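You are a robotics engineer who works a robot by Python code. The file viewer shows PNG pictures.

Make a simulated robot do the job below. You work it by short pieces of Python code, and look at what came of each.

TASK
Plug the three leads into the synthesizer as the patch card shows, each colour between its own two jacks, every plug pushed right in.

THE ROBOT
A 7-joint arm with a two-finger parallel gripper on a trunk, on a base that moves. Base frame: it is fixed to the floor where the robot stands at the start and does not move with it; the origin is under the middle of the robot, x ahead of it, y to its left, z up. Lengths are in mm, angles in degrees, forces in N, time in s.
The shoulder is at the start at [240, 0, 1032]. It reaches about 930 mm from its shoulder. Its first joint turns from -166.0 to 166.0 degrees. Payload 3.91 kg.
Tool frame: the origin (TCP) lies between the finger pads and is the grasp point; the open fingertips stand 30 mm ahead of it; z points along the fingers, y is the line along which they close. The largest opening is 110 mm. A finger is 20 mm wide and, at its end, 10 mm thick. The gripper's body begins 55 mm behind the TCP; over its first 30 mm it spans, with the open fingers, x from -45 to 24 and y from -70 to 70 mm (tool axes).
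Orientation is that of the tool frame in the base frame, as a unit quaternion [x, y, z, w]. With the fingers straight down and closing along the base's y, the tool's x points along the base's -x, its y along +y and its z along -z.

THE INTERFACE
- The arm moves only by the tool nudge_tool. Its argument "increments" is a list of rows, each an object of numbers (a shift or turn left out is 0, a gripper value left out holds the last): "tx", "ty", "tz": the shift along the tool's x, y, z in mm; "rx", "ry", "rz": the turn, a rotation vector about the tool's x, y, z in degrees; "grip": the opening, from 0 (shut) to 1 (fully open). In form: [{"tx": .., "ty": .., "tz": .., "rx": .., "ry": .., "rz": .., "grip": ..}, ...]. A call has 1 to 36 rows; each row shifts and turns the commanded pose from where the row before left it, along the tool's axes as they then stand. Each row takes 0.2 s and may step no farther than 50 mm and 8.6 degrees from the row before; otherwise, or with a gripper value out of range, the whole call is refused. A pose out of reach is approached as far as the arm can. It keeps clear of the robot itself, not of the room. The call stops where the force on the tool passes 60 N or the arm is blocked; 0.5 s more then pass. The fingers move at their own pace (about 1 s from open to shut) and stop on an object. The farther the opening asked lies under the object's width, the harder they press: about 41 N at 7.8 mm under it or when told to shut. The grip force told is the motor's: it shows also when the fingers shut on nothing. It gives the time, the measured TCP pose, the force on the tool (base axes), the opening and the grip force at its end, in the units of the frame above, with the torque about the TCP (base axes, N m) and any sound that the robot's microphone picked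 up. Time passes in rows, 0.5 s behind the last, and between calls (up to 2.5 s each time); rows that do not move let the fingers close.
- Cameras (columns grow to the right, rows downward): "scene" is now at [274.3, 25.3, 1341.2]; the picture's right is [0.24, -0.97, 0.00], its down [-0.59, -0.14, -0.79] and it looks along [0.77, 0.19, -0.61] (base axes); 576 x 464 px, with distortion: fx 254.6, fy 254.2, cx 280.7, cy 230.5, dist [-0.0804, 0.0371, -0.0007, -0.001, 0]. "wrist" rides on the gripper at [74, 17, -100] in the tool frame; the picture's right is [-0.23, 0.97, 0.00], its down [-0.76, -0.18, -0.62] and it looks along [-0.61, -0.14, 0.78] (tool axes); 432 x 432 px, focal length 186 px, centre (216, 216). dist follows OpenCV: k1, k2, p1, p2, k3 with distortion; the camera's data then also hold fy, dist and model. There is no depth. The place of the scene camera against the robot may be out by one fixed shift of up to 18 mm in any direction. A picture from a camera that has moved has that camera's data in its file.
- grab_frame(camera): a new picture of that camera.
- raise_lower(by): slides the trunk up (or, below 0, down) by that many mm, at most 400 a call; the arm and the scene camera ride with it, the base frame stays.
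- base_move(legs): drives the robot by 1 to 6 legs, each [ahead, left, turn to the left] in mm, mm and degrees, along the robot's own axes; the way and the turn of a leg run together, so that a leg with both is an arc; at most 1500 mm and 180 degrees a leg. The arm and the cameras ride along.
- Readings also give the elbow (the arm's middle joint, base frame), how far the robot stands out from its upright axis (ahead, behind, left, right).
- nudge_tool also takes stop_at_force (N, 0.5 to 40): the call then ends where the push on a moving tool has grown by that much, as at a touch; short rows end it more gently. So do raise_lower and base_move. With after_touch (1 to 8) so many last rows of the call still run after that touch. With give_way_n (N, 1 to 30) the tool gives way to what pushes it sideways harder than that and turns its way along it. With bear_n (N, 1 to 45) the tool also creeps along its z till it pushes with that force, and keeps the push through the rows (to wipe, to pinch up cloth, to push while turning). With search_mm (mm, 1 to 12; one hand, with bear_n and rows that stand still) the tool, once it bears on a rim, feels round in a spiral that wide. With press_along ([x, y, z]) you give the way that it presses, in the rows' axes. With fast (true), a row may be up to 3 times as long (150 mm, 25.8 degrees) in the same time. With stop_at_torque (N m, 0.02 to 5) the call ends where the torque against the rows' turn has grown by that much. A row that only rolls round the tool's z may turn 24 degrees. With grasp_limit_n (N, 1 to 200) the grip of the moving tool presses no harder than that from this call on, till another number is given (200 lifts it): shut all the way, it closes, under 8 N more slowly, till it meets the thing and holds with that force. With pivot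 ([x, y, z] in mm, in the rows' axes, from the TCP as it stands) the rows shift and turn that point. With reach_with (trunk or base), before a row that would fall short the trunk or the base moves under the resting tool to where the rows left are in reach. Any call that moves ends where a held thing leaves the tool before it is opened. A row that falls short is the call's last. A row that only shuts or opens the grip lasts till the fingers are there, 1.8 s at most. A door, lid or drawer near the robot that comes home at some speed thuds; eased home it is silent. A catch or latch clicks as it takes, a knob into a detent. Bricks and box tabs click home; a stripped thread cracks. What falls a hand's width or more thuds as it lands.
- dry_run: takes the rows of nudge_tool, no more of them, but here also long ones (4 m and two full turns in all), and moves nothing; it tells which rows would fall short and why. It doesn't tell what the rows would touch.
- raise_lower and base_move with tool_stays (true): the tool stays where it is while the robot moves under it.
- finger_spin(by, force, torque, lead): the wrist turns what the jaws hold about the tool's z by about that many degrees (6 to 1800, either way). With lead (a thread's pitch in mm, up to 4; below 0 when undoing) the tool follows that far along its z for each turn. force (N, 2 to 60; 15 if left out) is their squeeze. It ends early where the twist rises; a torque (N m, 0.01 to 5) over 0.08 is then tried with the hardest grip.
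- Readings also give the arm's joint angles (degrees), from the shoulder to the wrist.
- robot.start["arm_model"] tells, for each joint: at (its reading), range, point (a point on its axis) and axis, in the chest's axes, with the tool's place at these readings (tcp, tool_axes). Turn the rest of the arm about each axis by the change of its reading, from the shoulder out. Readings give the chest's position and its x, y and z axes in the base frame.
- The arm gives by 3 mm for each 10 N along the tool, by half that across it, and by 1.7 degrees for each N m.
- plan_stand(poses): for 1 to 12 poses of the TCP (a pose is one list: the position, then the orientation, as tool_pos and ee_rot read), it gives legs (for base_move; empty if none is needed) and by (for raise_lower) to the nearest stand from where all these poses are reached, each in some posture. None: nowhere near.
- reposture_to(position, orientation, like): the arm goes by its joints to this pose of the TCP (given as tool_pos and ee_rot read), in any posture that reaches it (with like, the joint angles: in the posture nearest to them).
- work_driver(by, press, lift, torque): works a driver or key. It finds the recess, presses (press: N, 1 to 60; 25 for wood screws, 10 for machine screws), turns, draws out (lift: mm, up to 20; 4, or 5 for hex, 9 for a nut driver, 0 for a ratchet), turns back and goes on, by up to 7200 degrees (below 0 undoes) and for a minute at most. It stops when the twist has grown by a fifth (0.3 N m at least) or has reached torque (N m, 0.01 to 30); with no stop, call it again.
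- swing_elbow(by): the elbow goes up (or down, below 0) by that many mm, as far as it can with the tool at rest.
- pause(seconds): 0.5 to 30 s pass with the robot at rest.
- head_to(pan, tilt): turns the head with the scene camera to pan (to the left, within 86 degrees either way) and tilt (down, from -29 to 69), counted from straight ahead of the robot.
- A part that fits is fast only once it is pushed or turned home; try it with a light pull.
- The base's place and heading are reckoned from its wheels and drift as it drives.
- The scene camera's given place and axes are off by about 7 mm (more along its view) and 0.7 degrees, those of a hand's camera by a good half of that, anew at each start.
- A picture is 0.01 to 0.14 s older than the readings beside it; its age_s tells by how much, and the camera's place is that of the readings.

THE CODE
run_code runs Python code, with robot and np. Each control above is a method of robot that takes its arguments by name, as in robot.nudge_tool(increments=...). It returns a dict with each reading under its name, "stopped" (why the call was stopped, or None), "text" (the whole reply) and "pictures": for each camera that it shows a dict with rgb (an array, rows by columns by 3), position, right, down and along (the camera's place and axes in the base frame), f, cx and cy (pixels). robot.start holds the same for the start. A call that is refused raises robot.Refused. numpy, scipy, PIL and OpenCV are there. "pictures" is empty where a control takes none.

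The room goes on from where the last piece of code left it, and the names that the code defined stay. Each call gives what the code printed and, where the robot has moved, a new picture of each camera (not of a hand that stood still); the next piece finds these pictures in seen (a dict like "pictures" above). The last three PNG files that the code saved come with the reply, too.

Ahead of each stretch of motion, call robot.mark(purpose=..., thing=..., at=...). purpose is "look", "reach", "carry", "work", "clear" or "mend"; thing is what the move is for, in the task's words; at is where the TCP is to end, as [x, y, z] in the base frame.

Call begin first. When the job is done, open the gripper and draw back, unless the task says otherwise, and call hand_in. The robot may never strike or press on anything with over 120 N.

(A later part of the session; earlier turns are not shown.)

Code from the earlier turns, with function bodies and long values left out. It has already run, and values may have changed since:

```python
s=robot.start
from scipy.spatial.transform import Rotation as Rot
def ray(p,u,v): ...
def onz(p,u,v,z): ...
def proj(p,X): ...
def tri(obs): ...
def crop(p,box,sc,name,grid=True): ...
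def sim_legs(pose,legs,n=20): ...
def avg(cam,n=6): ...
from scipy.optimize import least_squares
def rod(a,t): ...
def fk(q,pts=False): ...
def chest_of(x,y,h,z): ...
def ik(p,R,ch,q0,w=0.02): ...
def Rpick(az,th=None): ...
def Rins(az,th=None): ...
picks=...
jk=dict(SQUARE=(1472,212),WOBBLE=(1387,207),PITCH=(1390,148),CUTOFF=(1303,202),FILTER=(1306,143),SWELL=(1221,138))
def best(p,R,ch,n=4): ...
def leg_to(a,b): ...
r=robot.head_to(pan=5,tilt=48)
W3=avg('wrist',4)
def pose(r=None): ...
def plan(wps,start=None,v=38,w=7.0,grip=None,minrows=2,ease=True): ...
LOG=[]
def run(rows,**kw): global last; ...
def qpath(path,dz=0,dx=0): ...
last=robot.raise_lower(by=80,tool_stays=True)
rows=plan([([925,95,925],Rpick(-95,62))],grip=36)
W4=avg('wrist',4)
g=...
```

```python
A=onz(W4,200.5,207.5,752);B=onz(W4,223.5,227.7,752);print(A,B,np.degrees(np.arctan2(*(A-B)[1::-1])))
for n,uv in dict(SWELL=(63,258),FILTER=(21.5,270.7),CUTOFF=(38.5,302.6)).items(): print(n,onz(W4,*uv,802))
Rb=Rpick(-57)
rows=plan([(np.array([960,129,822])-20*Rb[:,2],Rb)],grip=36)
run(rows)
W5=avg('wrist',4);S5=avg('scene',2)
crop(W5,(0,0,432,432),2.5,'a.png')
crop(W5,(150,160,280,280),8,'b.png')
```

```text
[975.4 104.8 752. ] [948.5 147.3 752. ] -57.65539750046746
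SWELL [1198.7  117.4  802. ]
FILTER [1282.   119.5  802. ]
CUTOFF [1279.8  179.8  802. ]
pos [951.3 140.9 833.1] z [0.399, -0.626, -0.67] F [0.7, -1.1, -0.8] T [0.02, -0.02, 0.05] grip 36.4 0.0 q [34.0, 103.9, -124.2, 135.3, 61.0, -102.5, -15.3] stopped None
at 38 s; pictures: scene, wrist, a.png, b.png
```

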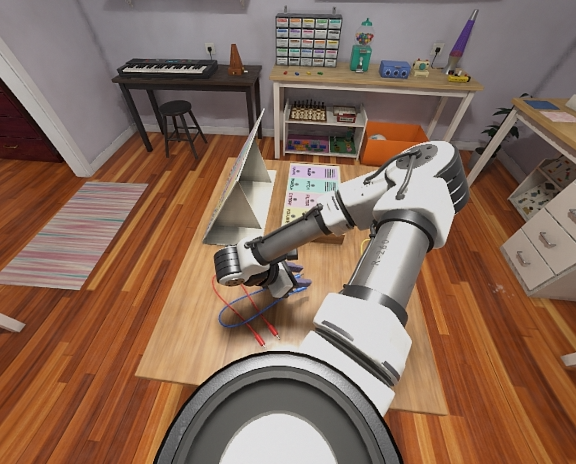

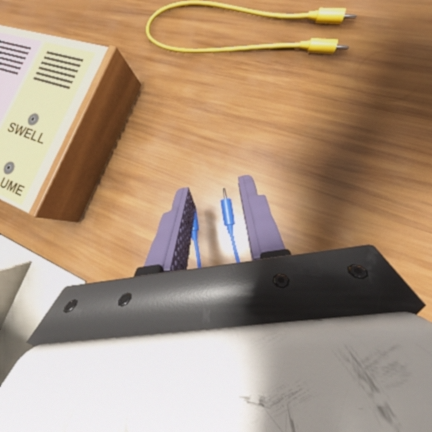

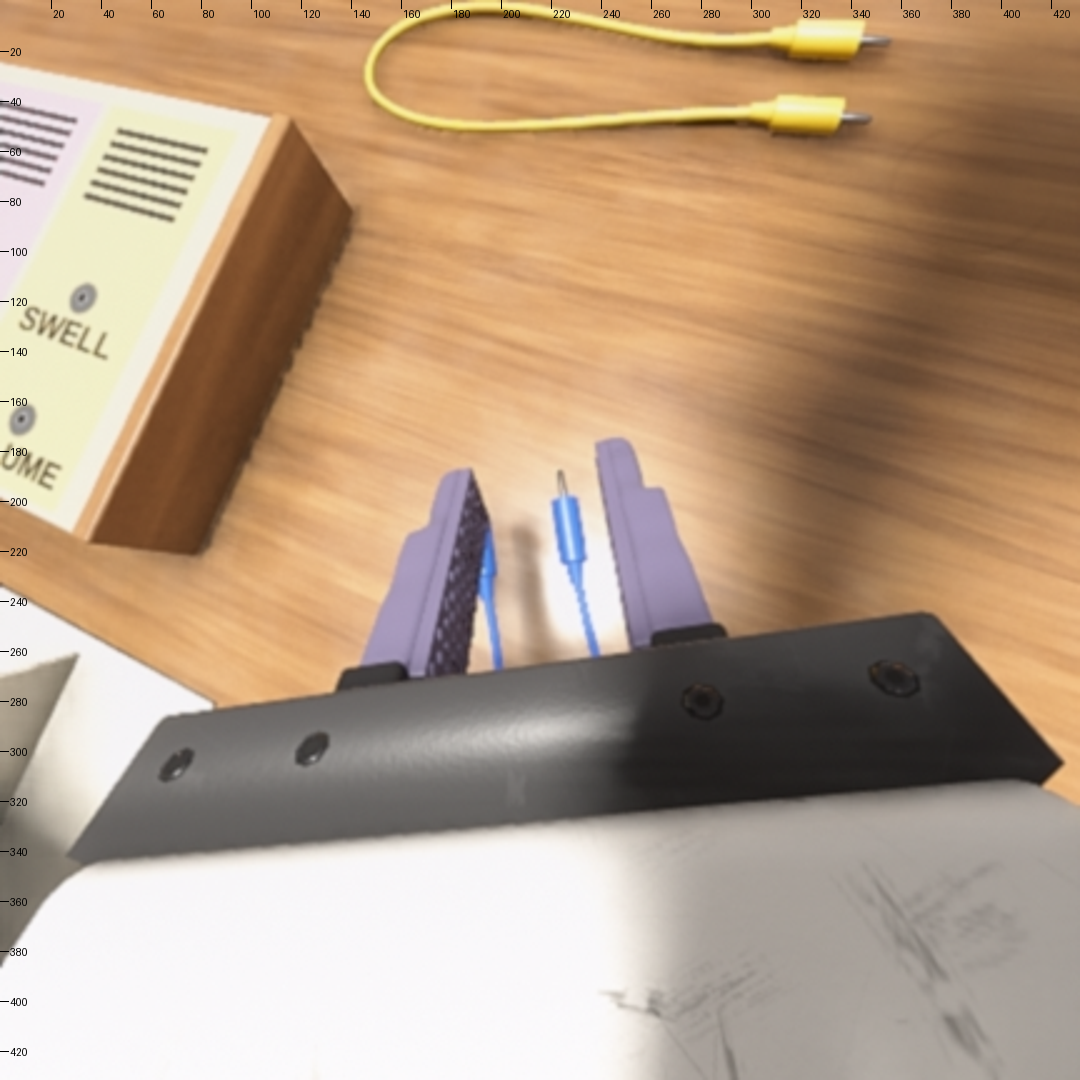

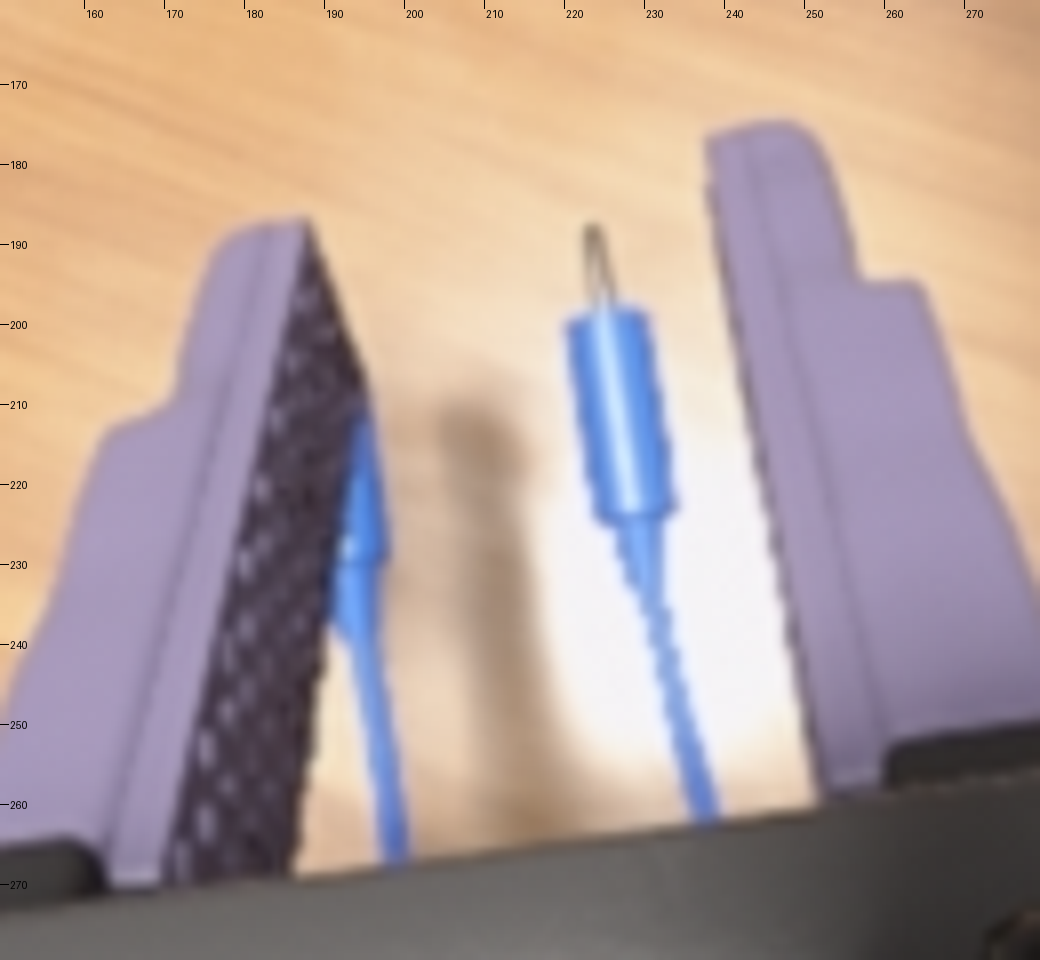

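```python
crop(W5,(290,0,370,60),12,'a.png');crop(W5,(0,30,150,230),6,'b.png');crop(W3,(220,155,340,275),8,'c.png')
for W,rr,w in ((W3,r,110),(W5,last,36.4)):
    p,R=pose(rr)
    print(proj(W,[p+R@np.array([x,y*w/2,30]) for y in(-1,1) for x in (10,-10)]))
```

```text
[[149.6 191. ]
 [159.7 210.1]
 [288.5 161.3]
 [288.3 184.9]]
[[191.4 183. ]
 [198.6 203.4]
 [237.1 173.4]
 [240.9 195.2]]
at 38 s; pictures: a.png, b.png, c.png
```

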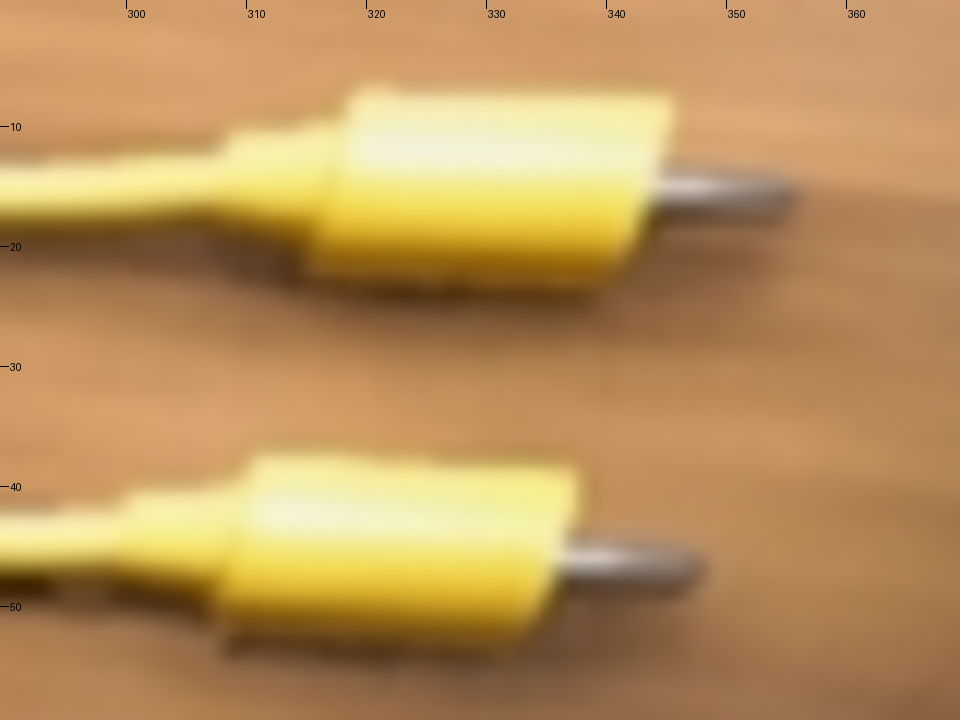

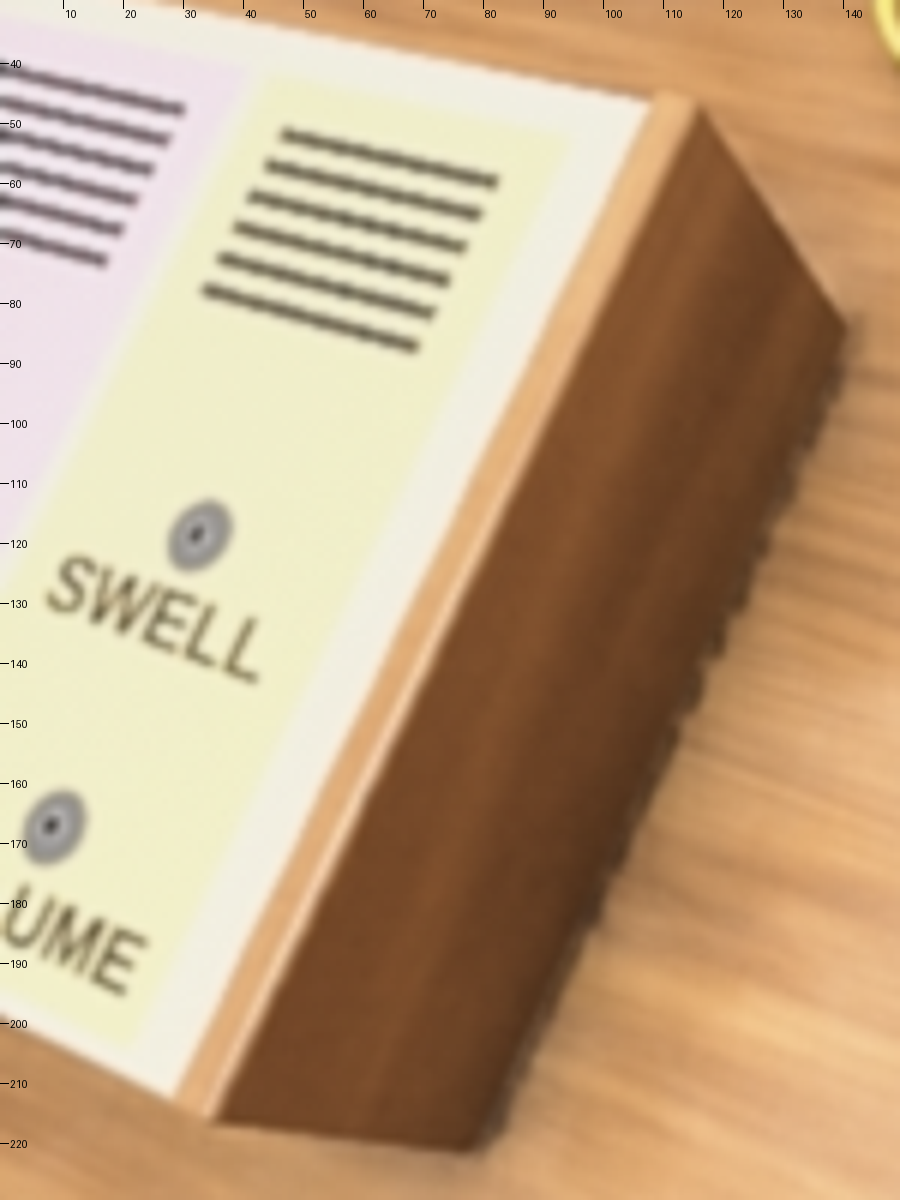

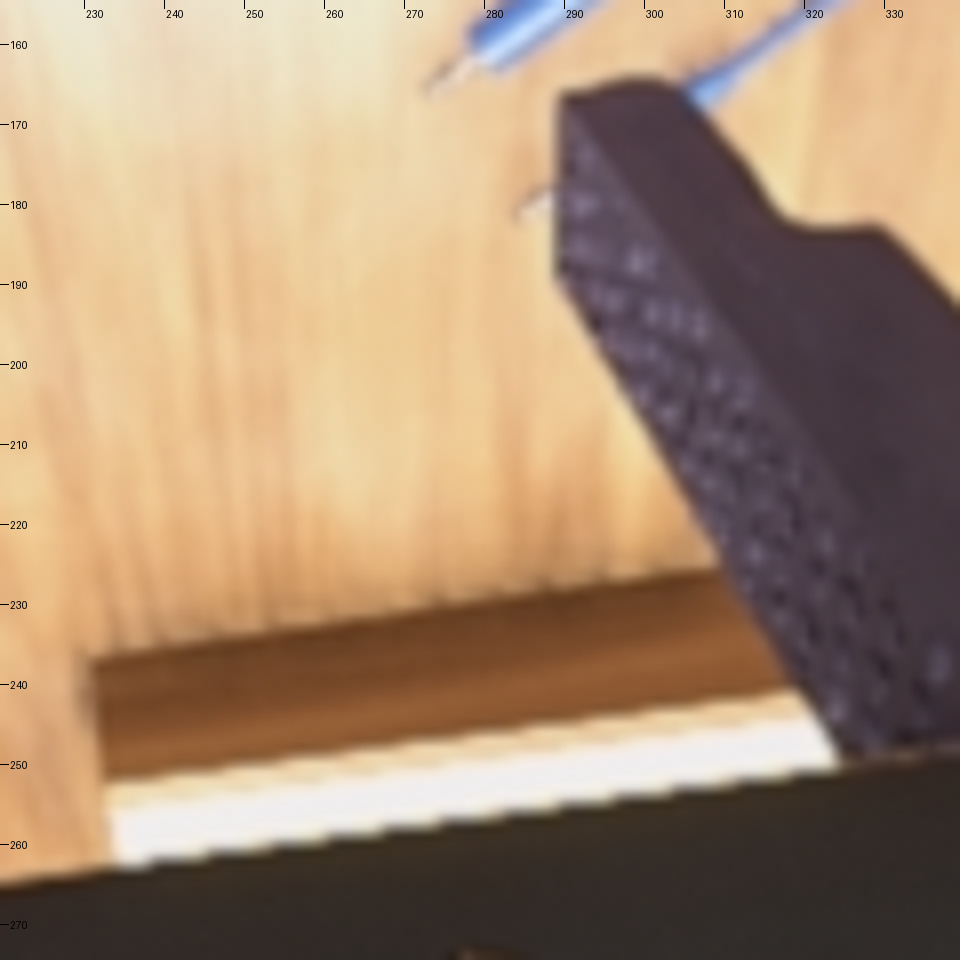

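```python
CT=np.array([73.7,17.2,-100.3])
def orth(M):
    U,_,Vt=np.linalg.svd(M);return U@Vt
def camR(p): return orth(np.stack([p['right'],p['down'],p['along']],1))
V={};OBS={}
def addview(n,pic,rd): V[n]=(pic,rd)
addview('W3',W3,r);addview('W4',W4,LOG[0]);addview('W5',W5,LOG[1])
def ob(view,**k):
    for n,uv in k.items(): OBS.setdefault(n,{})[view]=uv
ob('W3',y1=(151,148.8),y2=(129.4,156),b2=(272.5,165.8),r2=(330.5,28.3),sb=(230.8,237),st=(232.6,252.2))
ob('W4',y1=(203,58.6),y2=(190.7,28.2),b2=(200.3,207.2),r2=(312.5,219.2),sb=(93,179.9),st=(67.2,180),SWELL=(63,257.9),v1=(54.3,203),v2=(24.3,213.8),v3=(64.5,225.2),v4=(34.6,235.4),v5=(10.4,219.1),v6=(21.3,240.2))
ob('W5',y1=(348.2,46.9),y2=(355.8,16),b2=(223.4,187.4),sb=(140.6,83.8),st=(115.8,46.5),SWELL=(32.7,118.7),v1=(82.3,59.8),v2=(46.2,51.7),v3=(69.2,87.2),v4=(33.1,77.6),v5=(30.2,47.7),v6=(17.2,73))
FING=[(110,1,-1,143.5,195.5),(110,-1,-1,153.3,214),(110,1,1,289.3,166),(110,-1,1,288.8,189),(36.4,1,-1,187.7,186.3),(36.4,-1,-1,195,206.5),(36.4,1,1,237.7,176.7)]
def ba(verbose=True,planes=()):
    global CT,CR,HE_t,HE_R,PTS,VP,FOC,FPAR
    vs=list(V);ns=[n for n in OBS if len(OBS[n])>1]
    allv=[(s['pictures']['wrist'],s)]+list(V.values())
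    CT=np.mean([pose(rd)[1].T@(pc['position']-pose(rd)[0]) for pc,rd in allv],0)
    CR=orth(sum(pose(rd)[1].T@camR(pc) for pc,rd in allv))
    TP={}
    for n,(pc,rd) in V.items():
        p,R=pose(rd);R2=camR(pc)@CR.T;Rm=orth(R+2*R2);TP[n]=((p+pc['position']-Rm@CT)/2,Rm)
    X0=np.array([tri([(V[v][0],*uv) for v,uv in OBS[n].items()])[0] for n in ns])
    def unpack(x):
        t=CT+x[:3];Rc=CR@Rot.from_rotvec(np.radians(x[3:6])).as_matrix();f=186.3+x[9]
        vp={n:(TP[n][0]+x[10+6*i:13+6*i],TP[n][1]@Rot.from_rotvec(np.radians(x[13+6*i:16+6*i])).as_matrix()) for i,n in enumerate(vs)}
        return t,Rc,f,vp,X0+x[10+6*len(vs):].reshape(-1,3)
    def fun(x):
        t,Rc,f,vp,X=unpack(x);res=[x[:3]/2.5,x[3:6]/.3,x[6:10]/[1.5,.7,.5,.5],(x[10:10+6*len(vs)].reshape(-1,6)/[.4,.4,.4,.08,.08,.08]).ravel()]
        for w,a,b,u,v in FING:
            c=Rc.T@(np.array([a*(10+x[8]),b*(w/2+x[6]),30+x[7]])-t);res.append((f*c[:2]/c[2]+215.5-[u,v])/.4)
        for j,n in enumerate(ns):
            for v,uv in OBS[n].items():
                p,R=vp[v];c=Rc.T@(R.T@(X[j]-p)-t);res.append((f*c[:2]/c[2]+215.5-uv)/.35)
        for pl in planes:
            zz=np.array([X[ns.index(n),2] for n in pl if n in ns]);res.append((zz-zz.mean())/.3)
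        return np.concatenate(res)
    o=least_squares(fun,np.zeros(10+6*len(vs)+3*len(ns)),loss='soft_l1',f_scale=2)
    HE_t,HE_R,FOC,VP,X=unpack(o.x);PTS=dict(zip(ns,X));sd=np.sqrt(np.diag(np.linalg.inv(o.jac.T@o.jac)));FPAR=o.x[6:9]
    if verbose:
        print('he',np.round(o.x[:10],2).tolist(),'sd',np.round(sd[:10],2).tolist(),'rms',np.sqrt(np.mean(o.fun**2)).round(2),'max',np.abs(o.fun).max().round(1))
        for j,n in enumerate(ns): print(n,X[j],sd[10+6*len(vs)+3*j:][:3],len(OBS[n]))
def cal(pc,rd=None,tp=None):
    if tp is None:
        p,R=pose(rd);R2=camR(pc)@CR.T;R=orth(R+2*R2);p=(p+pc['position']-R@CT)/2
    else: p,R=tp
    q=dict(pc);M=R@HE_R;q.update(position=p+R@HE_t,right=M[:,0],down=M[:,1],along=M[:,2],f=FOC,cx=215.5,cy=215.5,tp=(p,R));return q
ba(planes=[['v1','v2','v3','v4','v5','v6']])
C5=cal(W5,tp=VP['W5'])
z=PTS['b2'][2]
pts=[onz(C5,*uv,z) for uv in [(223.4,187.4),(225.2,198.8),(228.8,224.2),(230.4,234.5),(220.1,199.5),(230.3,198)]]
print(pts,[np.linalg.norm(pts[i+1]-pts[i]) for i in range(5)],np.degrees(np.arctan2(*(pts[0]-pts[2])[1::-1])))
```

```text
he [0.79, 0.75, 5.1, -0.18, 0.08, -0.34, 1.02, -0.46, -0.42, 0.09] sd [0.64, 0.52, 1.03, 0.12, 0.17, 0.13, 0.27, 0.65, 0.15, 0.48] rms 0.45 max 2.0
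y1 [908.2 -92.7 756.2] [0.7 1.4 1.9] 3
y2 [ 913.5 -132.9  755.6] [0.8 1.8 2.1] 3
b2 [972.7 103.1 755.5] [0.8 0.5 2.1] 3
r2 [811.8 166.5 755.7] [0.8 1.2 2.8] 2
sb [1135.3   11.3  752.7] [2.4 1.1 2.2] 3
st [1134.8   11.5  801.3] [2.  1.  1.5] 3
SWELL [1197.5  117.9  798.5] [3.  0.8 1.8] 2
v1 [1171.4   35.1  799.4] [2.4 0.9 1.5] 2
v2 [1227.7   36.9  799.4] [3.  1.  1.6] 2
v3 [1170.1   70.1  799.4] [2.4 0.8 1.5] 2
v4 [1226.8   72.2  799.3] [3.  0.9 1.6] 2
v5 [1255.    37.7  799.4] [3.3 1.1 1.6] 2
v6 [1253.6   73.2  799.4] [3.3 0.9 1.6] 2
[array([972.8, 103. , 755.5]), array([965.8, 114. , 755.5]), array([951. , 138. , 755.5]), array([945.1, 147.4, 755.5]), array([970.7, 116.9, 755.5]), array([961. , 111.2, 755.5])] [np.float64(13.11858311020644), np.float64(28.15489116000063), np.float64(11.066448408195894), np.float64(39.822368252770794), np.float64(11.278237141205514)] -58.15225094670472
at 38 s; pictures: none, as the robot has not moved
```

```python
ZT=750.0
def grasp_pose(front,az,back=19.5,clear=0.7,th=None):
    R=Rpick(az,th);a=np.array([np.cos(np.radians(az)),np.sin(np.radians(az)),0])
    c=np.array([front[0],front[1],ZT+clear])-back*a
    return c-R@np.array([-9.7,0,29.7]),R
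gp,gR=grasp_pose(pts[1],-58.2,clear=6)
print(gp)
robot.mark(purpose="reach",thing="the blue lead's first plug",at=[float(v) for v in gp-[0,0,5]])
run(plan([(gp,gR)],v=20,grip=30))
W6=avg('wrist',4);C6=cal(W6,last)
crop(W6,(160,140,280,270),8,'a.png')
```

```text
[947.3 143.9 783.1]
pos [947.1 143.7 785.1] z [0.396, -0.628, -0.67] F [0.0, 1.1, 0.4] T [0.0, -0.03, -0.01] grip 30.1 0.0 q [31.1, 97.7, -130.1, 131.2, 56.0, -102.3, -12.3] stopped None
at 39 s; pictures: scene, wrist, a.png
```

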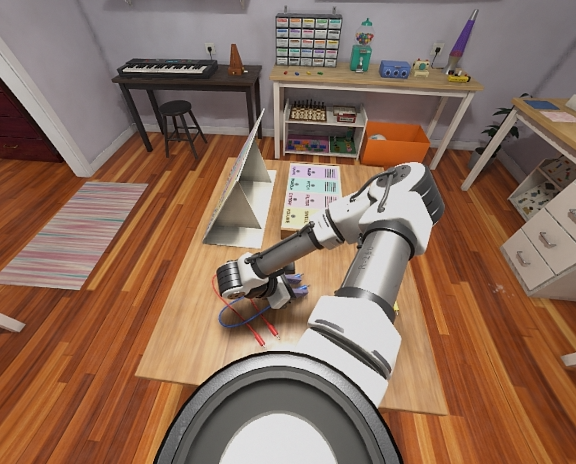

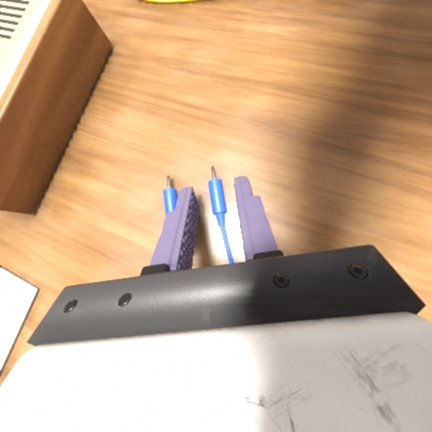

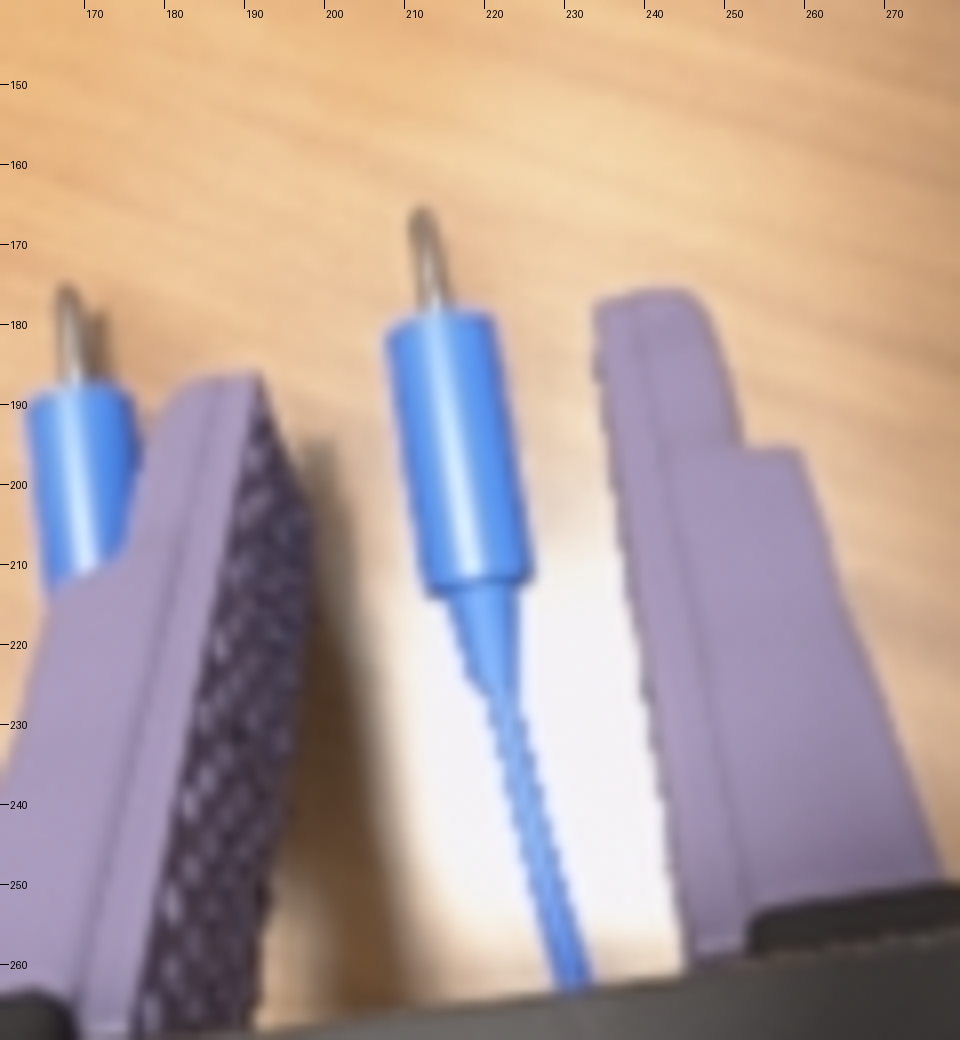

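```python
addview('W6',W6,last);ob('W6',b2=(212,165.3))
p,R=C6['tp']
pp=[onz(C6,*uv,755.7) for uv in [(212,165.3),(214.3,179.7),(219.3,212.8)]];print(pp,[R.T@(x-p) for x in pp])
def lin(d,n,R=None,**k):
    R=pose()[1] if R is None else R;a=R.T@np.array(d,float)/n
    return [dict(tx=float(a[0]),ty=float(a[1]),tz=float(a[2]),**k) for i in range(n)]
run(lin([0,0,-3],2)+lin([0,0,-9],11),stop_at_force=3)
print(last['text'])
```

```text
[array([973.2, 103.3, 755.7]), array([966.2, 114.2, 755.7]), array([951. , 138.5, 755.7])] [array([11.3, -0.2, 55.2]), array([ 2.6, -0.1, 45.5]), array([-16.6,  -0.2,  24.3])]
pos [946.7 142.6 777.4] z [0.395, -0.629, -0.669] F [1.1, 0.2, 0.7] T [-0.01, -0.01, 0.03] grip 30.1 0.0 q [30.9, 96.9, -130.8, 130.6, 55.3, -102.1, -12.2] stopped stopped in row 10: the force on the tool changed by as much as was asked; the commanded pose now lies on the row's line, as far along as the tool got
time: 41.3
tool_pos: [946.7, 142.6, 777.4]
ee_rot: [0.8, -0.442, 0.356, 0.197]
wrist_force: [1.1, 0.2, 0.7]
wrist_torque: [-0.01, -0.01, 0.03]
grip_width: 30.1
gripper_force: 0.0
joint angles: [30.9, 96.9, -130.8, 130.6, 55.3, -102.1, -12.2]
elbow: [923.1, -10.5, 1131.8]
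joints allow a turn about the tool's z of: [190.0, -170.0]
trunk travel left (down, up): [-626.0, 56.0]
robot x, y, heading: [352.2, 123.5, 3.0]
stands out: [633.0, 340.0, 340.0, 340.0]
chest position: [492.2, 128.2, 1111.3]
chest axes: [[0.9986, 0.052, 0.0], [-0.052, 0.9986, 0.0], [0.0, 0.0, 1.0]]
head pan, tilt: [5.1, 47.9]
stopped in row 10: the force on the tool changed by as much as was asked; the commanded pose now lies on the row's line, as far along as the tool got
at 41 s; pictures: scene, wrist
```

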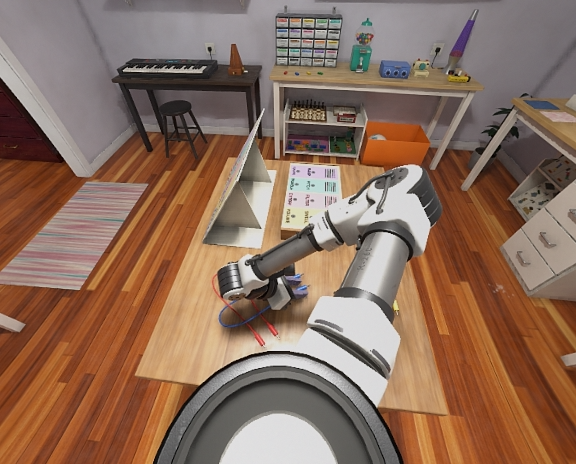

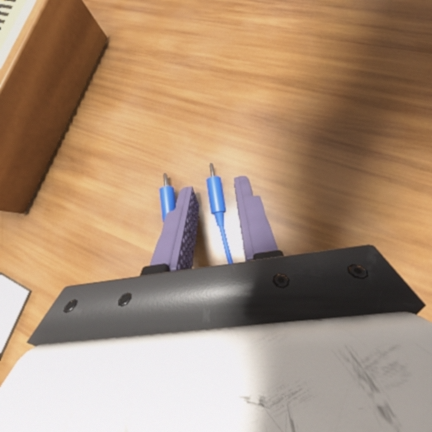

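```python
run(lin([0,0,0.3],1)+[dict(grip=0)])
W7=avg('wrist',4);C7=cal(W7,last)
crop(W7,(160,140,280,270),8,'a.png')
```

```text
pos [947.9 144.8 776.7] z [0.395, -0.629, -0.669] F [-0.2, 0.1, 0.8] T [0.0, 0.01, 0.0] grip 10.5 40.7 q [30.8, 96.8, -130.7, 130.5, 55.3, -102.1, -12.1] stopped None
at 42 s; pictures: scene, wrist, a.png
```

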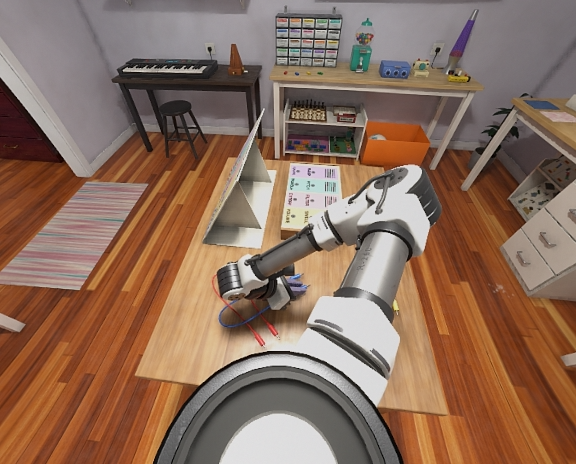

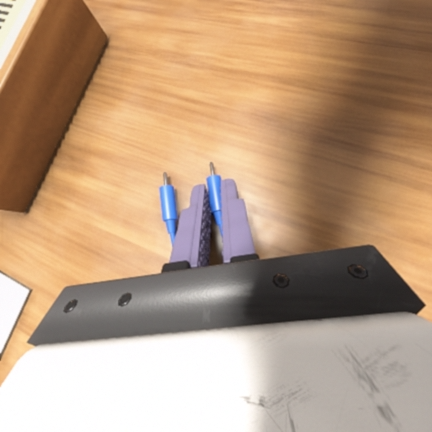

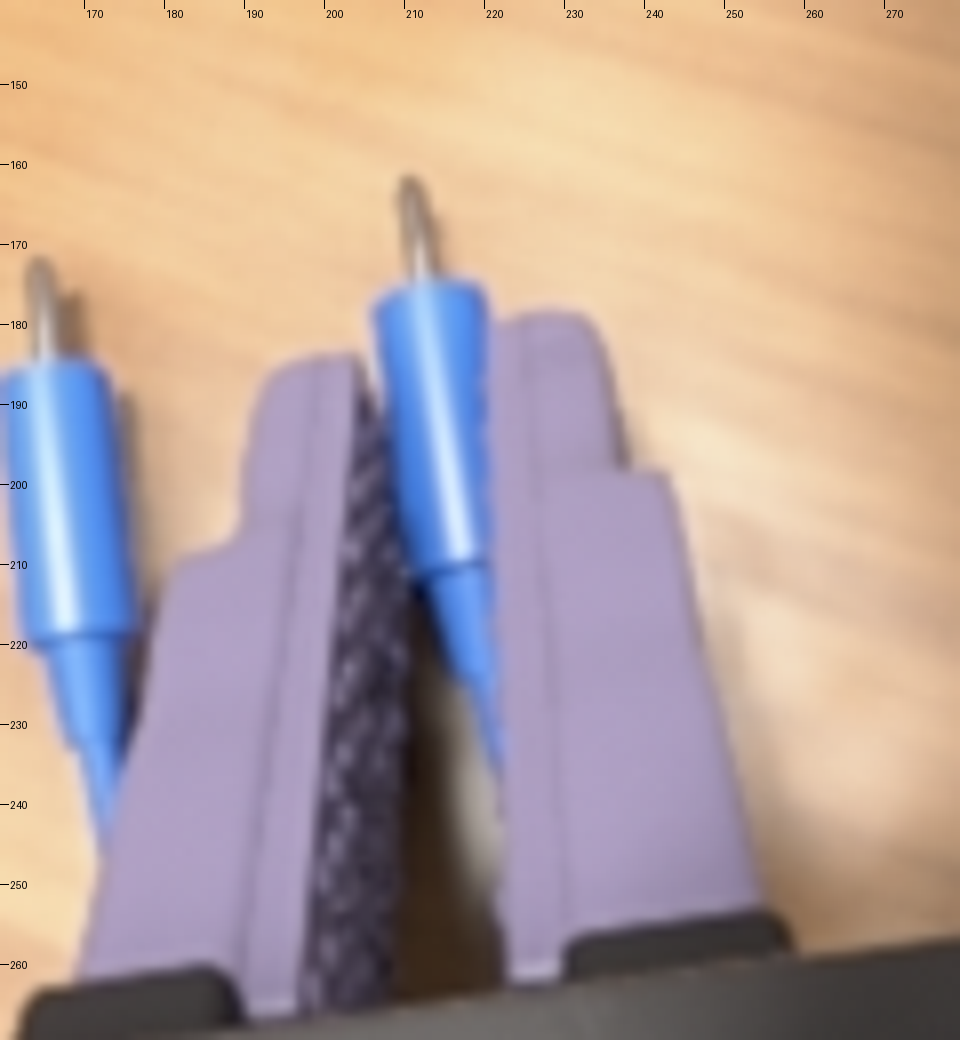

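```python
def held(C,tip,front,back):
    p,R=C['tp'];P=[R.T@(onz(C,*uv,p[2]-21.3)-p) for uv in (tip,front,back)]
    a=P[0]-P[2];a/=np.linalg.norm(a);print('held',P,np.round(a,3).tolist());return P[0],a
TIP,AXP=held(C7,(210.6,161.3),(213,176.3),(218,210.5))
JK=dict(SWELL=PTS['SWELL'].copy())
C4=cal(W4,tp=VP['W4'])
for n,uv in dict(FILTER=(21.5,270.7),CUTOFF=(38.5,302.6)).items(): JK[n]=onz(C4,*uv,799.3)
print(JK)
def Rcam(azx,pitch): return Rpick(azx,pitch)   # azx: where the camera side points; pitch: below level, through 90 to 132
def tipat(X,R): return (np.array(X,float)-R@TIP,R)
p,R=pose()
Rg=Rins(15)
wps=[tipat([985,105,805],Rcam(-64,50)),tipat([1110,140,868],Rcam(-115,92)),tipat(JK['CUTOFF']+[0,0,35],Rg)]
rows=plan(wps);print(len(rows));qpath(plan.path)
print([np.round(p+R@TIP).tolist() for p,R in plan.path])
print(robot.dry_run(increments=rows)['text'])
```

```text
held [array([16.9,  0.1, 50.5]), array([ 8.1,  0.1, 40.8]), array([-10.8,  -0.1,  19.9])] [0.67, 0.003, 0.743]
{'SWELL': array([1197.5,  117.9,  798.5]), 'FILTER': array([1279.9,  120.7,  799.3]), 'CUTOFF': array([1277.5,  180.9,  799.3])}
21
0 [  32.5  100.3 -127.3  131.3   60.   -99.6  -13.4] 0.0 [ 917.5  -18.7 1154.5]
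3 [  43.9  104.4 -110.5  126.5   75.8  -93.7  -19.1] 0.0 [ 879.5  -72.  1189.1]
6 [  49.2  101.9 -100.5  115.9   85.8  -90.5  -19.2] 0.0 [ 861.7  -98.  1179.5]
9 [ 50.7  97.9 -94.8 104.1  93.  -86.7 -16.5] 0.0 [ 858.2 -107.2 1158. ]
12 [ 51.9  93.7 -91.8  98.2  91.9 -78.8  -7.3] 0.0 [ 854.9 -114.2 1133.1]
15 [ 52.8  89.2 -90.6  97.6  81.4 -68.1   8.7] 0.0 [ 851.4 -118.8 1106. ]
18 [ 51.8  83.  -90.8  96.6  64.3 -59.   29.1] 0.0 [ 853.7 -112.5 1067.1]
20 [ 50.5  78.5 -90.5  95.1  52.8 -56.1  40.5] 0.0 [ 856.4 -102.9 1039.4]
[[977.0, 104.0, 774.0], [985.0, 105.0, 804.0], [994.0, 106.0, 817.0], [1005.0, 108.0, 829.0], [1017.0, 111.0, 839.0], [1031.0, 114.0, 848.0], [1045.0, 118.0, 856.0], [1059.0, 122.0, 861.0], [1074.0, 127.0, 865.0], [1089.0, 132.0, 868.0], [1104.0, 138.0, 868.0], [1120.0, 143.0, 867.0], [1138.0, 147.0, 866.0], [1156.0, 152.0, 865.0], [1175.0, 157.0, 863.0], [1193.0, 161.0, 860.0], [1212.0, 166.0, 856.0], [1231.0, 171.0, 852.0], [1249.0, 175.0, 846.0], [1268.0, 179.0, 839.0], [1278.0, 181.0, 834.0]]
every row is in reach
at 42 s; pictures: scene, wrist
```

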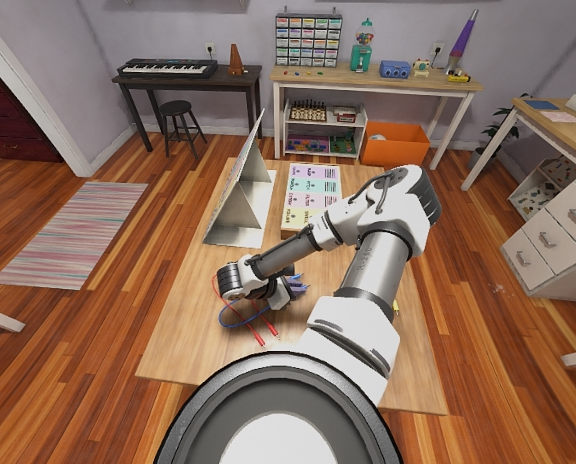

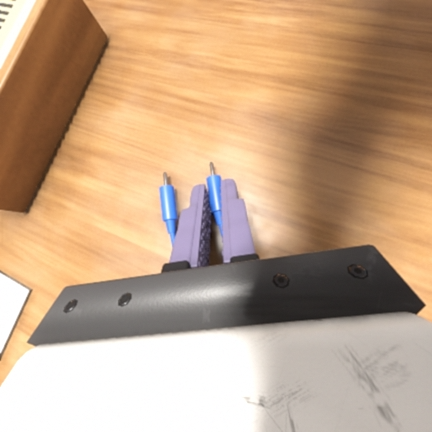

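```python
def L(v): return [float(round(x,1)) for x in v]
robot.mark(purpose="carry",thing="the blue lead's first plug to the CUTOFF jack",at=L(tipat(JK['CUTOFF'],Rg)[0]))
run(rows)
W8=avg('wrist',4);C8=cal(W8,last);r8=last
crop(W8,(0,0,432,300),3,'a.png');crop(W8,(160,110,280,230),8,'b.png')
```

```text
pos [1256.1  174.3  883.2] z [0.646, 0.17, -0.744] F [-0.9, 0.0, -0.6] T [-0.01, 0.02, -0.04] grip 10.5 41.6 q [50.6, 80.6, -92.4, 95.3, 53.7, -54.7, 42.1] stopped None
at 47 s; pictures: scene, wrist, a.png, b.png
```

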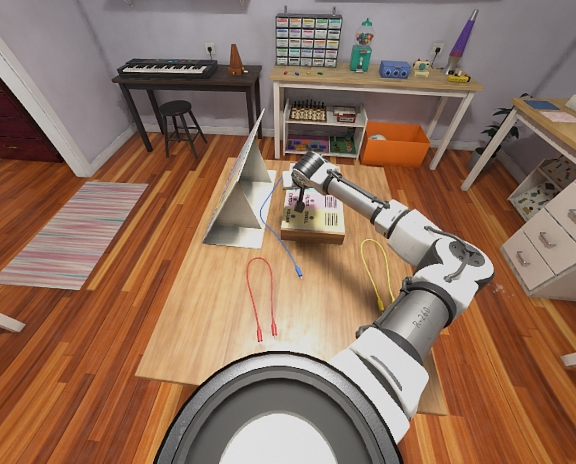

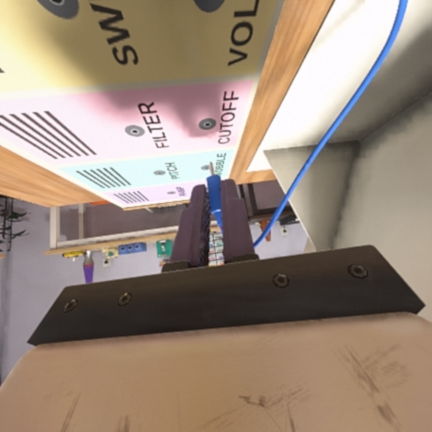

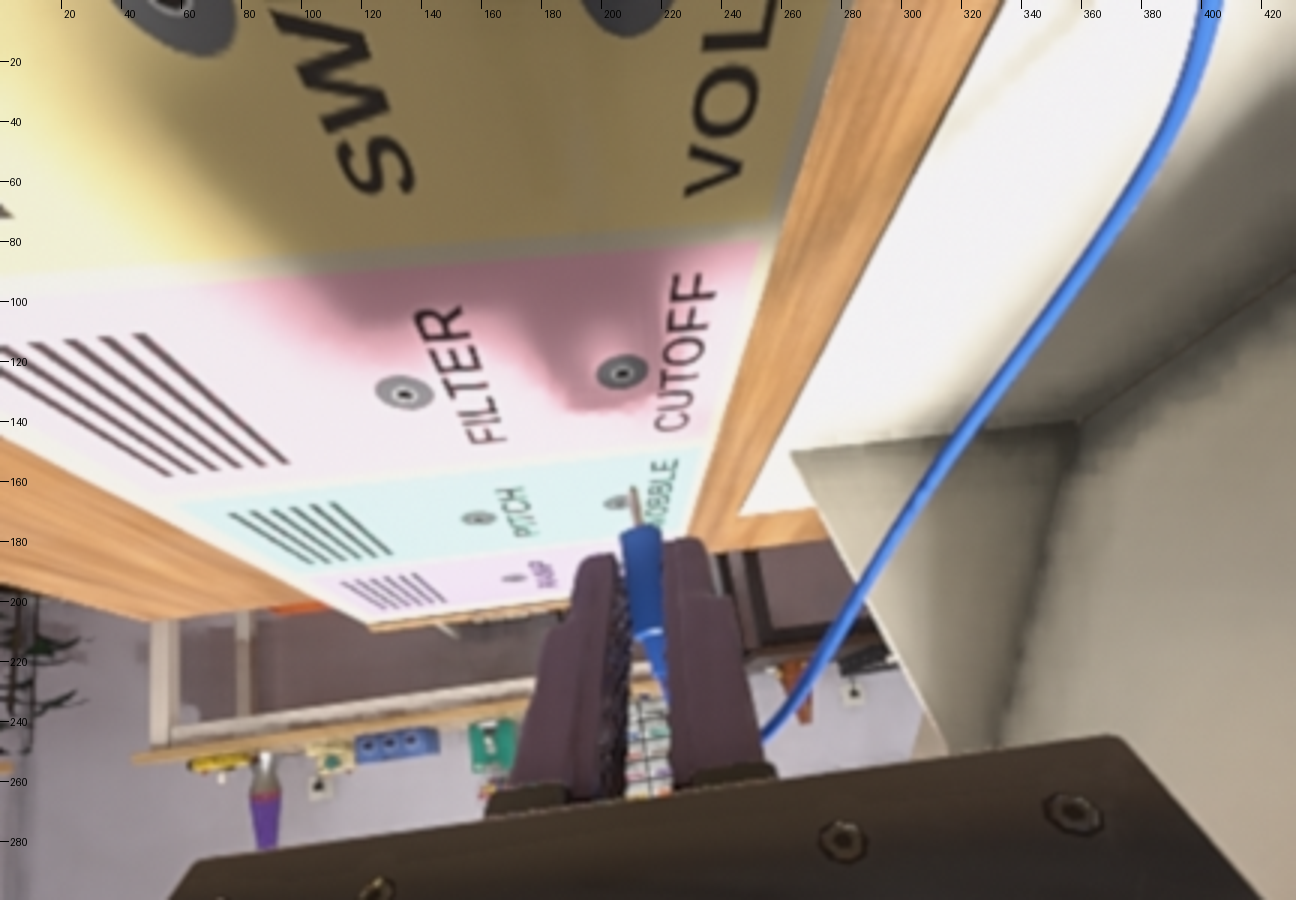

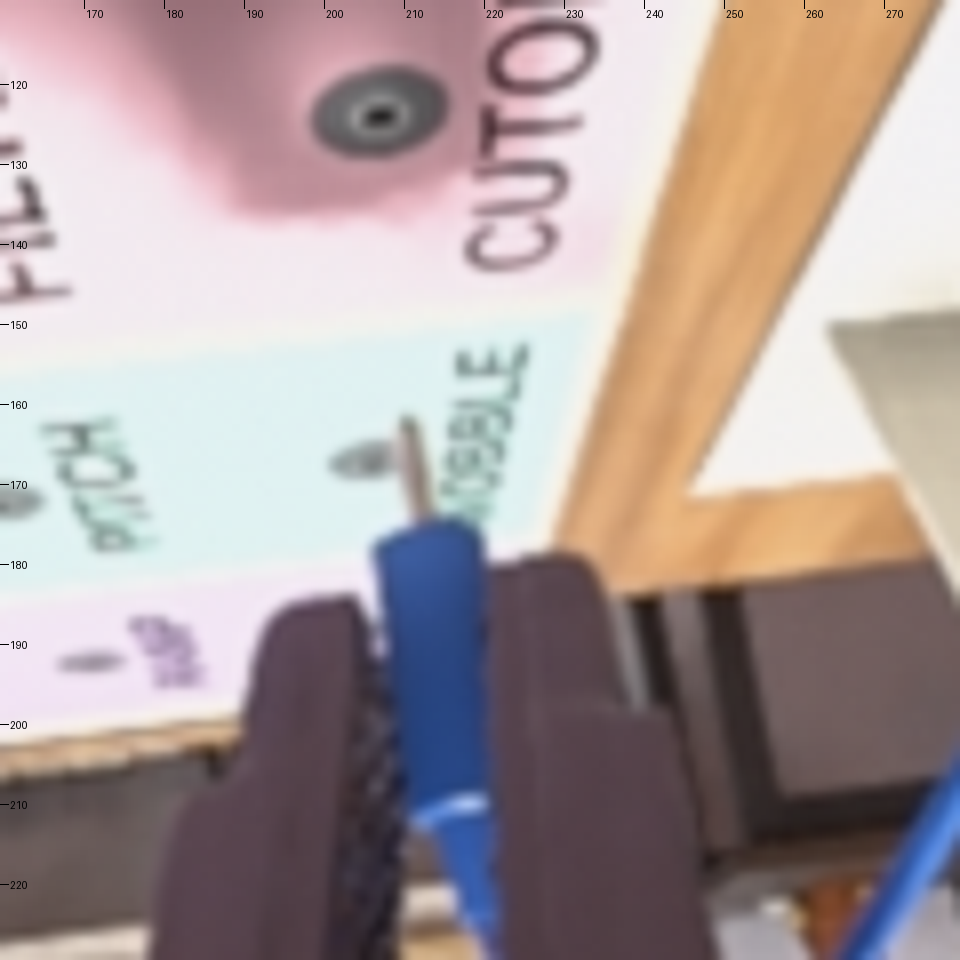

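```python
from scipy.ndimage import map_coordinates
from scipy.optimize import minimize
ZP=799.3
def samp(C,X,g=None):
    g=C['rgb'].astype(float)@[.3,.59,.11] if g is None else g
    uv=proj(C,X);return map_coordinates(g,[uv[:,1],uv[:,0]],order=3,mode='nearest',prefilter=False)
def ring(C,uv,z=None,skip=None):
    z=ZP if z is None else z
    g=np.log(C['rgb'].astype(float)@[.3,.59,.11]+60);c0=onz(C,*uv,z);t=np.radians(np.arange(0,360,5.))
    if skip is not None:
        d=c0-C['position'];t=t[np.abs((t-np.arctan2(d[1],d[0])+np.pi)%(2*np.pi)-np.pi)>np.radians(skip)]
    U=np.stack([np.cos(t),np.sin(t),0*t],1)
    def f(x):
        c=c0+[x[0],x[1],0];return -np.mean(samp(C,c+(x[2]+.8)*U,g)-samp(C,c+(x[2]-.8)*U,g))
    o=minimize(f,[0,0,7],method='Nelder-Mead',options=dict(initial_simplex=[[0,0,7],[1,0,7],[0,1,7],[0,0,7.6]],xatol=.01))
    c=c0+[o.x[0],o.x[1],0];return c,tuple(proj(C,c)[0]),round(o.x[2],2)
addview('W8',W8,r8)
for vn,C,d in [('W8',C8,dict(CUTOFF=(207,123.5),FILTER=(134,130.5),PITCH=(159,172),RAMP=(170.5,192.2))),('W4',C4,dict(SWELL=(63,258),FILTER=(21.5,270.7),CUTOFF=(38.5,302.6))),('W5',C5,dict(SWELL=(32.7,118.7),VOLUME=(8.5,167.3)))]:
    for n,uv in d.items():
        c,px,rad=ring(C,uv);print(vn,n,c,np.array(px),rad);ob(vn,**{n:px})
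ob('W8',v6=(45.5,110.8))
PL=[['v1','v2','v3','v4','v5','v6','SWELL','FILTER','CUTOFF','PITCH','WOBBLE','SQUARE','RAMP','VOLUME']]
ba(planes=PL)
C8=cal(W8,tp=VP['W8']);p,R=C8['tp'];print('tip',p+R@TIP,'axis',np.round(R@AXP,3).tolist(),proj(C8,p+R@TIP),p)
```

```text
W8 CUTOFF [1278.7  181.3  799.3] [207.1 123.8] 7.32
W8 FILTER [1280.7  120.7  799.3] [134.5 130.7] 7.34
W8 PITCH [1364.9  123.6  799.3] [159.2 172.3] 6.85
W8 RAMP [1448.3  126.2  799.3] [170.8 192.4] 6.47
W4 SWELL [1196.2  118.3  799.3] [ 63.3 258.1] 7.04
W4 FILTER [1279.8  121.2  799.3] [ 21.7 271. ] 6.62
W4 CUTOFF [1277.3  181.4  799.3] [ 38.7 302.8] 6.7
W5 SWELL [1195.9  118.2  799.3] [ 32.8 118.9] 7.11
W5 VOLUME [1193.6  178.4  799.3] [  8.5 167.5] 7.07
he [1.29, 1.11, 5.03, -0.23, 0.05, -0.3, 1.01, -0.55, -0.42, 0.06] sd [0.58, 0.37, 0.96, 0.11, 0.13, 0.09, 0.23, 0.6, 0.14, 0.46] rms 0.42 max 2.0
y1 [908.1 -92.6 756.3] [0.6 1.1 1.6] 3
y2 [ 913.4 -132.8  755.7] [0.7 1.3 1.8] 3
b2 [972.8 103.1 755.9] [0.6 0.5 1.6] 4
r2 [811.9 166.5 756.1] [0.8 1.2 2.7] 2
sb [1135.2   11.3  753. ] [1.7 0.9 1.8] 3
st [1134.6   11.4  801.6] [1.3 0.8 1.3] 3
SWELL [1196.   118.   799.7] [1.4 0.5 1.2] 2
v1 [1171.2   35.   799.8] [1.2 0.7 1.2] 2
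v2 [1227.7   36.8  799.7] [1.5 0.7 1.2] 2
v3 [1170.    70.   799.7] [1.2 0.6 1.2] 2
v4 [1226.8   72.   799.6] [1.5 0.6 1.2] 2
v5 [1255.    37.5  799.7] [1.7 0.7 1.2] 2
v6 [1253.4   73.   799.8] [1.5 0.6 1.2] 3
CUTOFF [1277.8  181.3  799.7] [1.9 0.5 1.2] 2
FILTER [1279.8  121.   799.7] [1.8 0.5 1.2] 2
tip [1276.9  179.3  834.5] axis [-0.003, 0.002, -1.0] [[210.6 161.2]] [1256.5  173.9  883.3]
at 47 s; pictures: none, as the robot has not moved
```

```python
ZP=799.8
JK['CUTOFF']=PTS['CUTOFF'].copy()
d=JK['CUTOFF']+[0,0,3]-(p+R@TIP)
run(lin(d*.75,2)+lin(d*.25,1))
def look(name,jack,skip=35):
    W=avg('wrist',4);C=cal(W,last);p,R=C['tp']
    c,px,rad=ring(C,proj(C,JK[jack])[0],skip=skip);tip=p+R@TIP
    print('jack',c,np.array(px),rad,'known',JK[jack],'tip',tip,'d',c-tip,'d(known)',JK[jack]-tip,'axis',np.round(R@AXP,3).tolist(),'tip px',proj(C,tip))
    crop(W,(180,135,250,225),11,'a.png');globals()[name]=C;return C,c,tip
C,c,tip=look('C9','CUTOFF')
```

```text
pos [1257.4  174.9  852.4] z [0.645, 0.171, -0.745] F [-0.3, -0.4, -0.5] T [-0.01, -0.03, 0.01] grip 10.5 40.5 q [50.2, 77.6, -94.0, 93.7, 50.7, -53.0, 42.1] stopped None
jack [1277.7  181.1  799.8] [210.2 157.1] 7.37 known [1277.8  181.3  799.7] tip [1277.2  180.9  803.7] d [ 0.5  0.2 -3.9] d(known) [ 0.5  0.4 -4. ] axis [-0.004, 0.0, -1.0] tip px [[210.6 161.2]]
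at 48 s; pictures: scene, wrist, a.png
```

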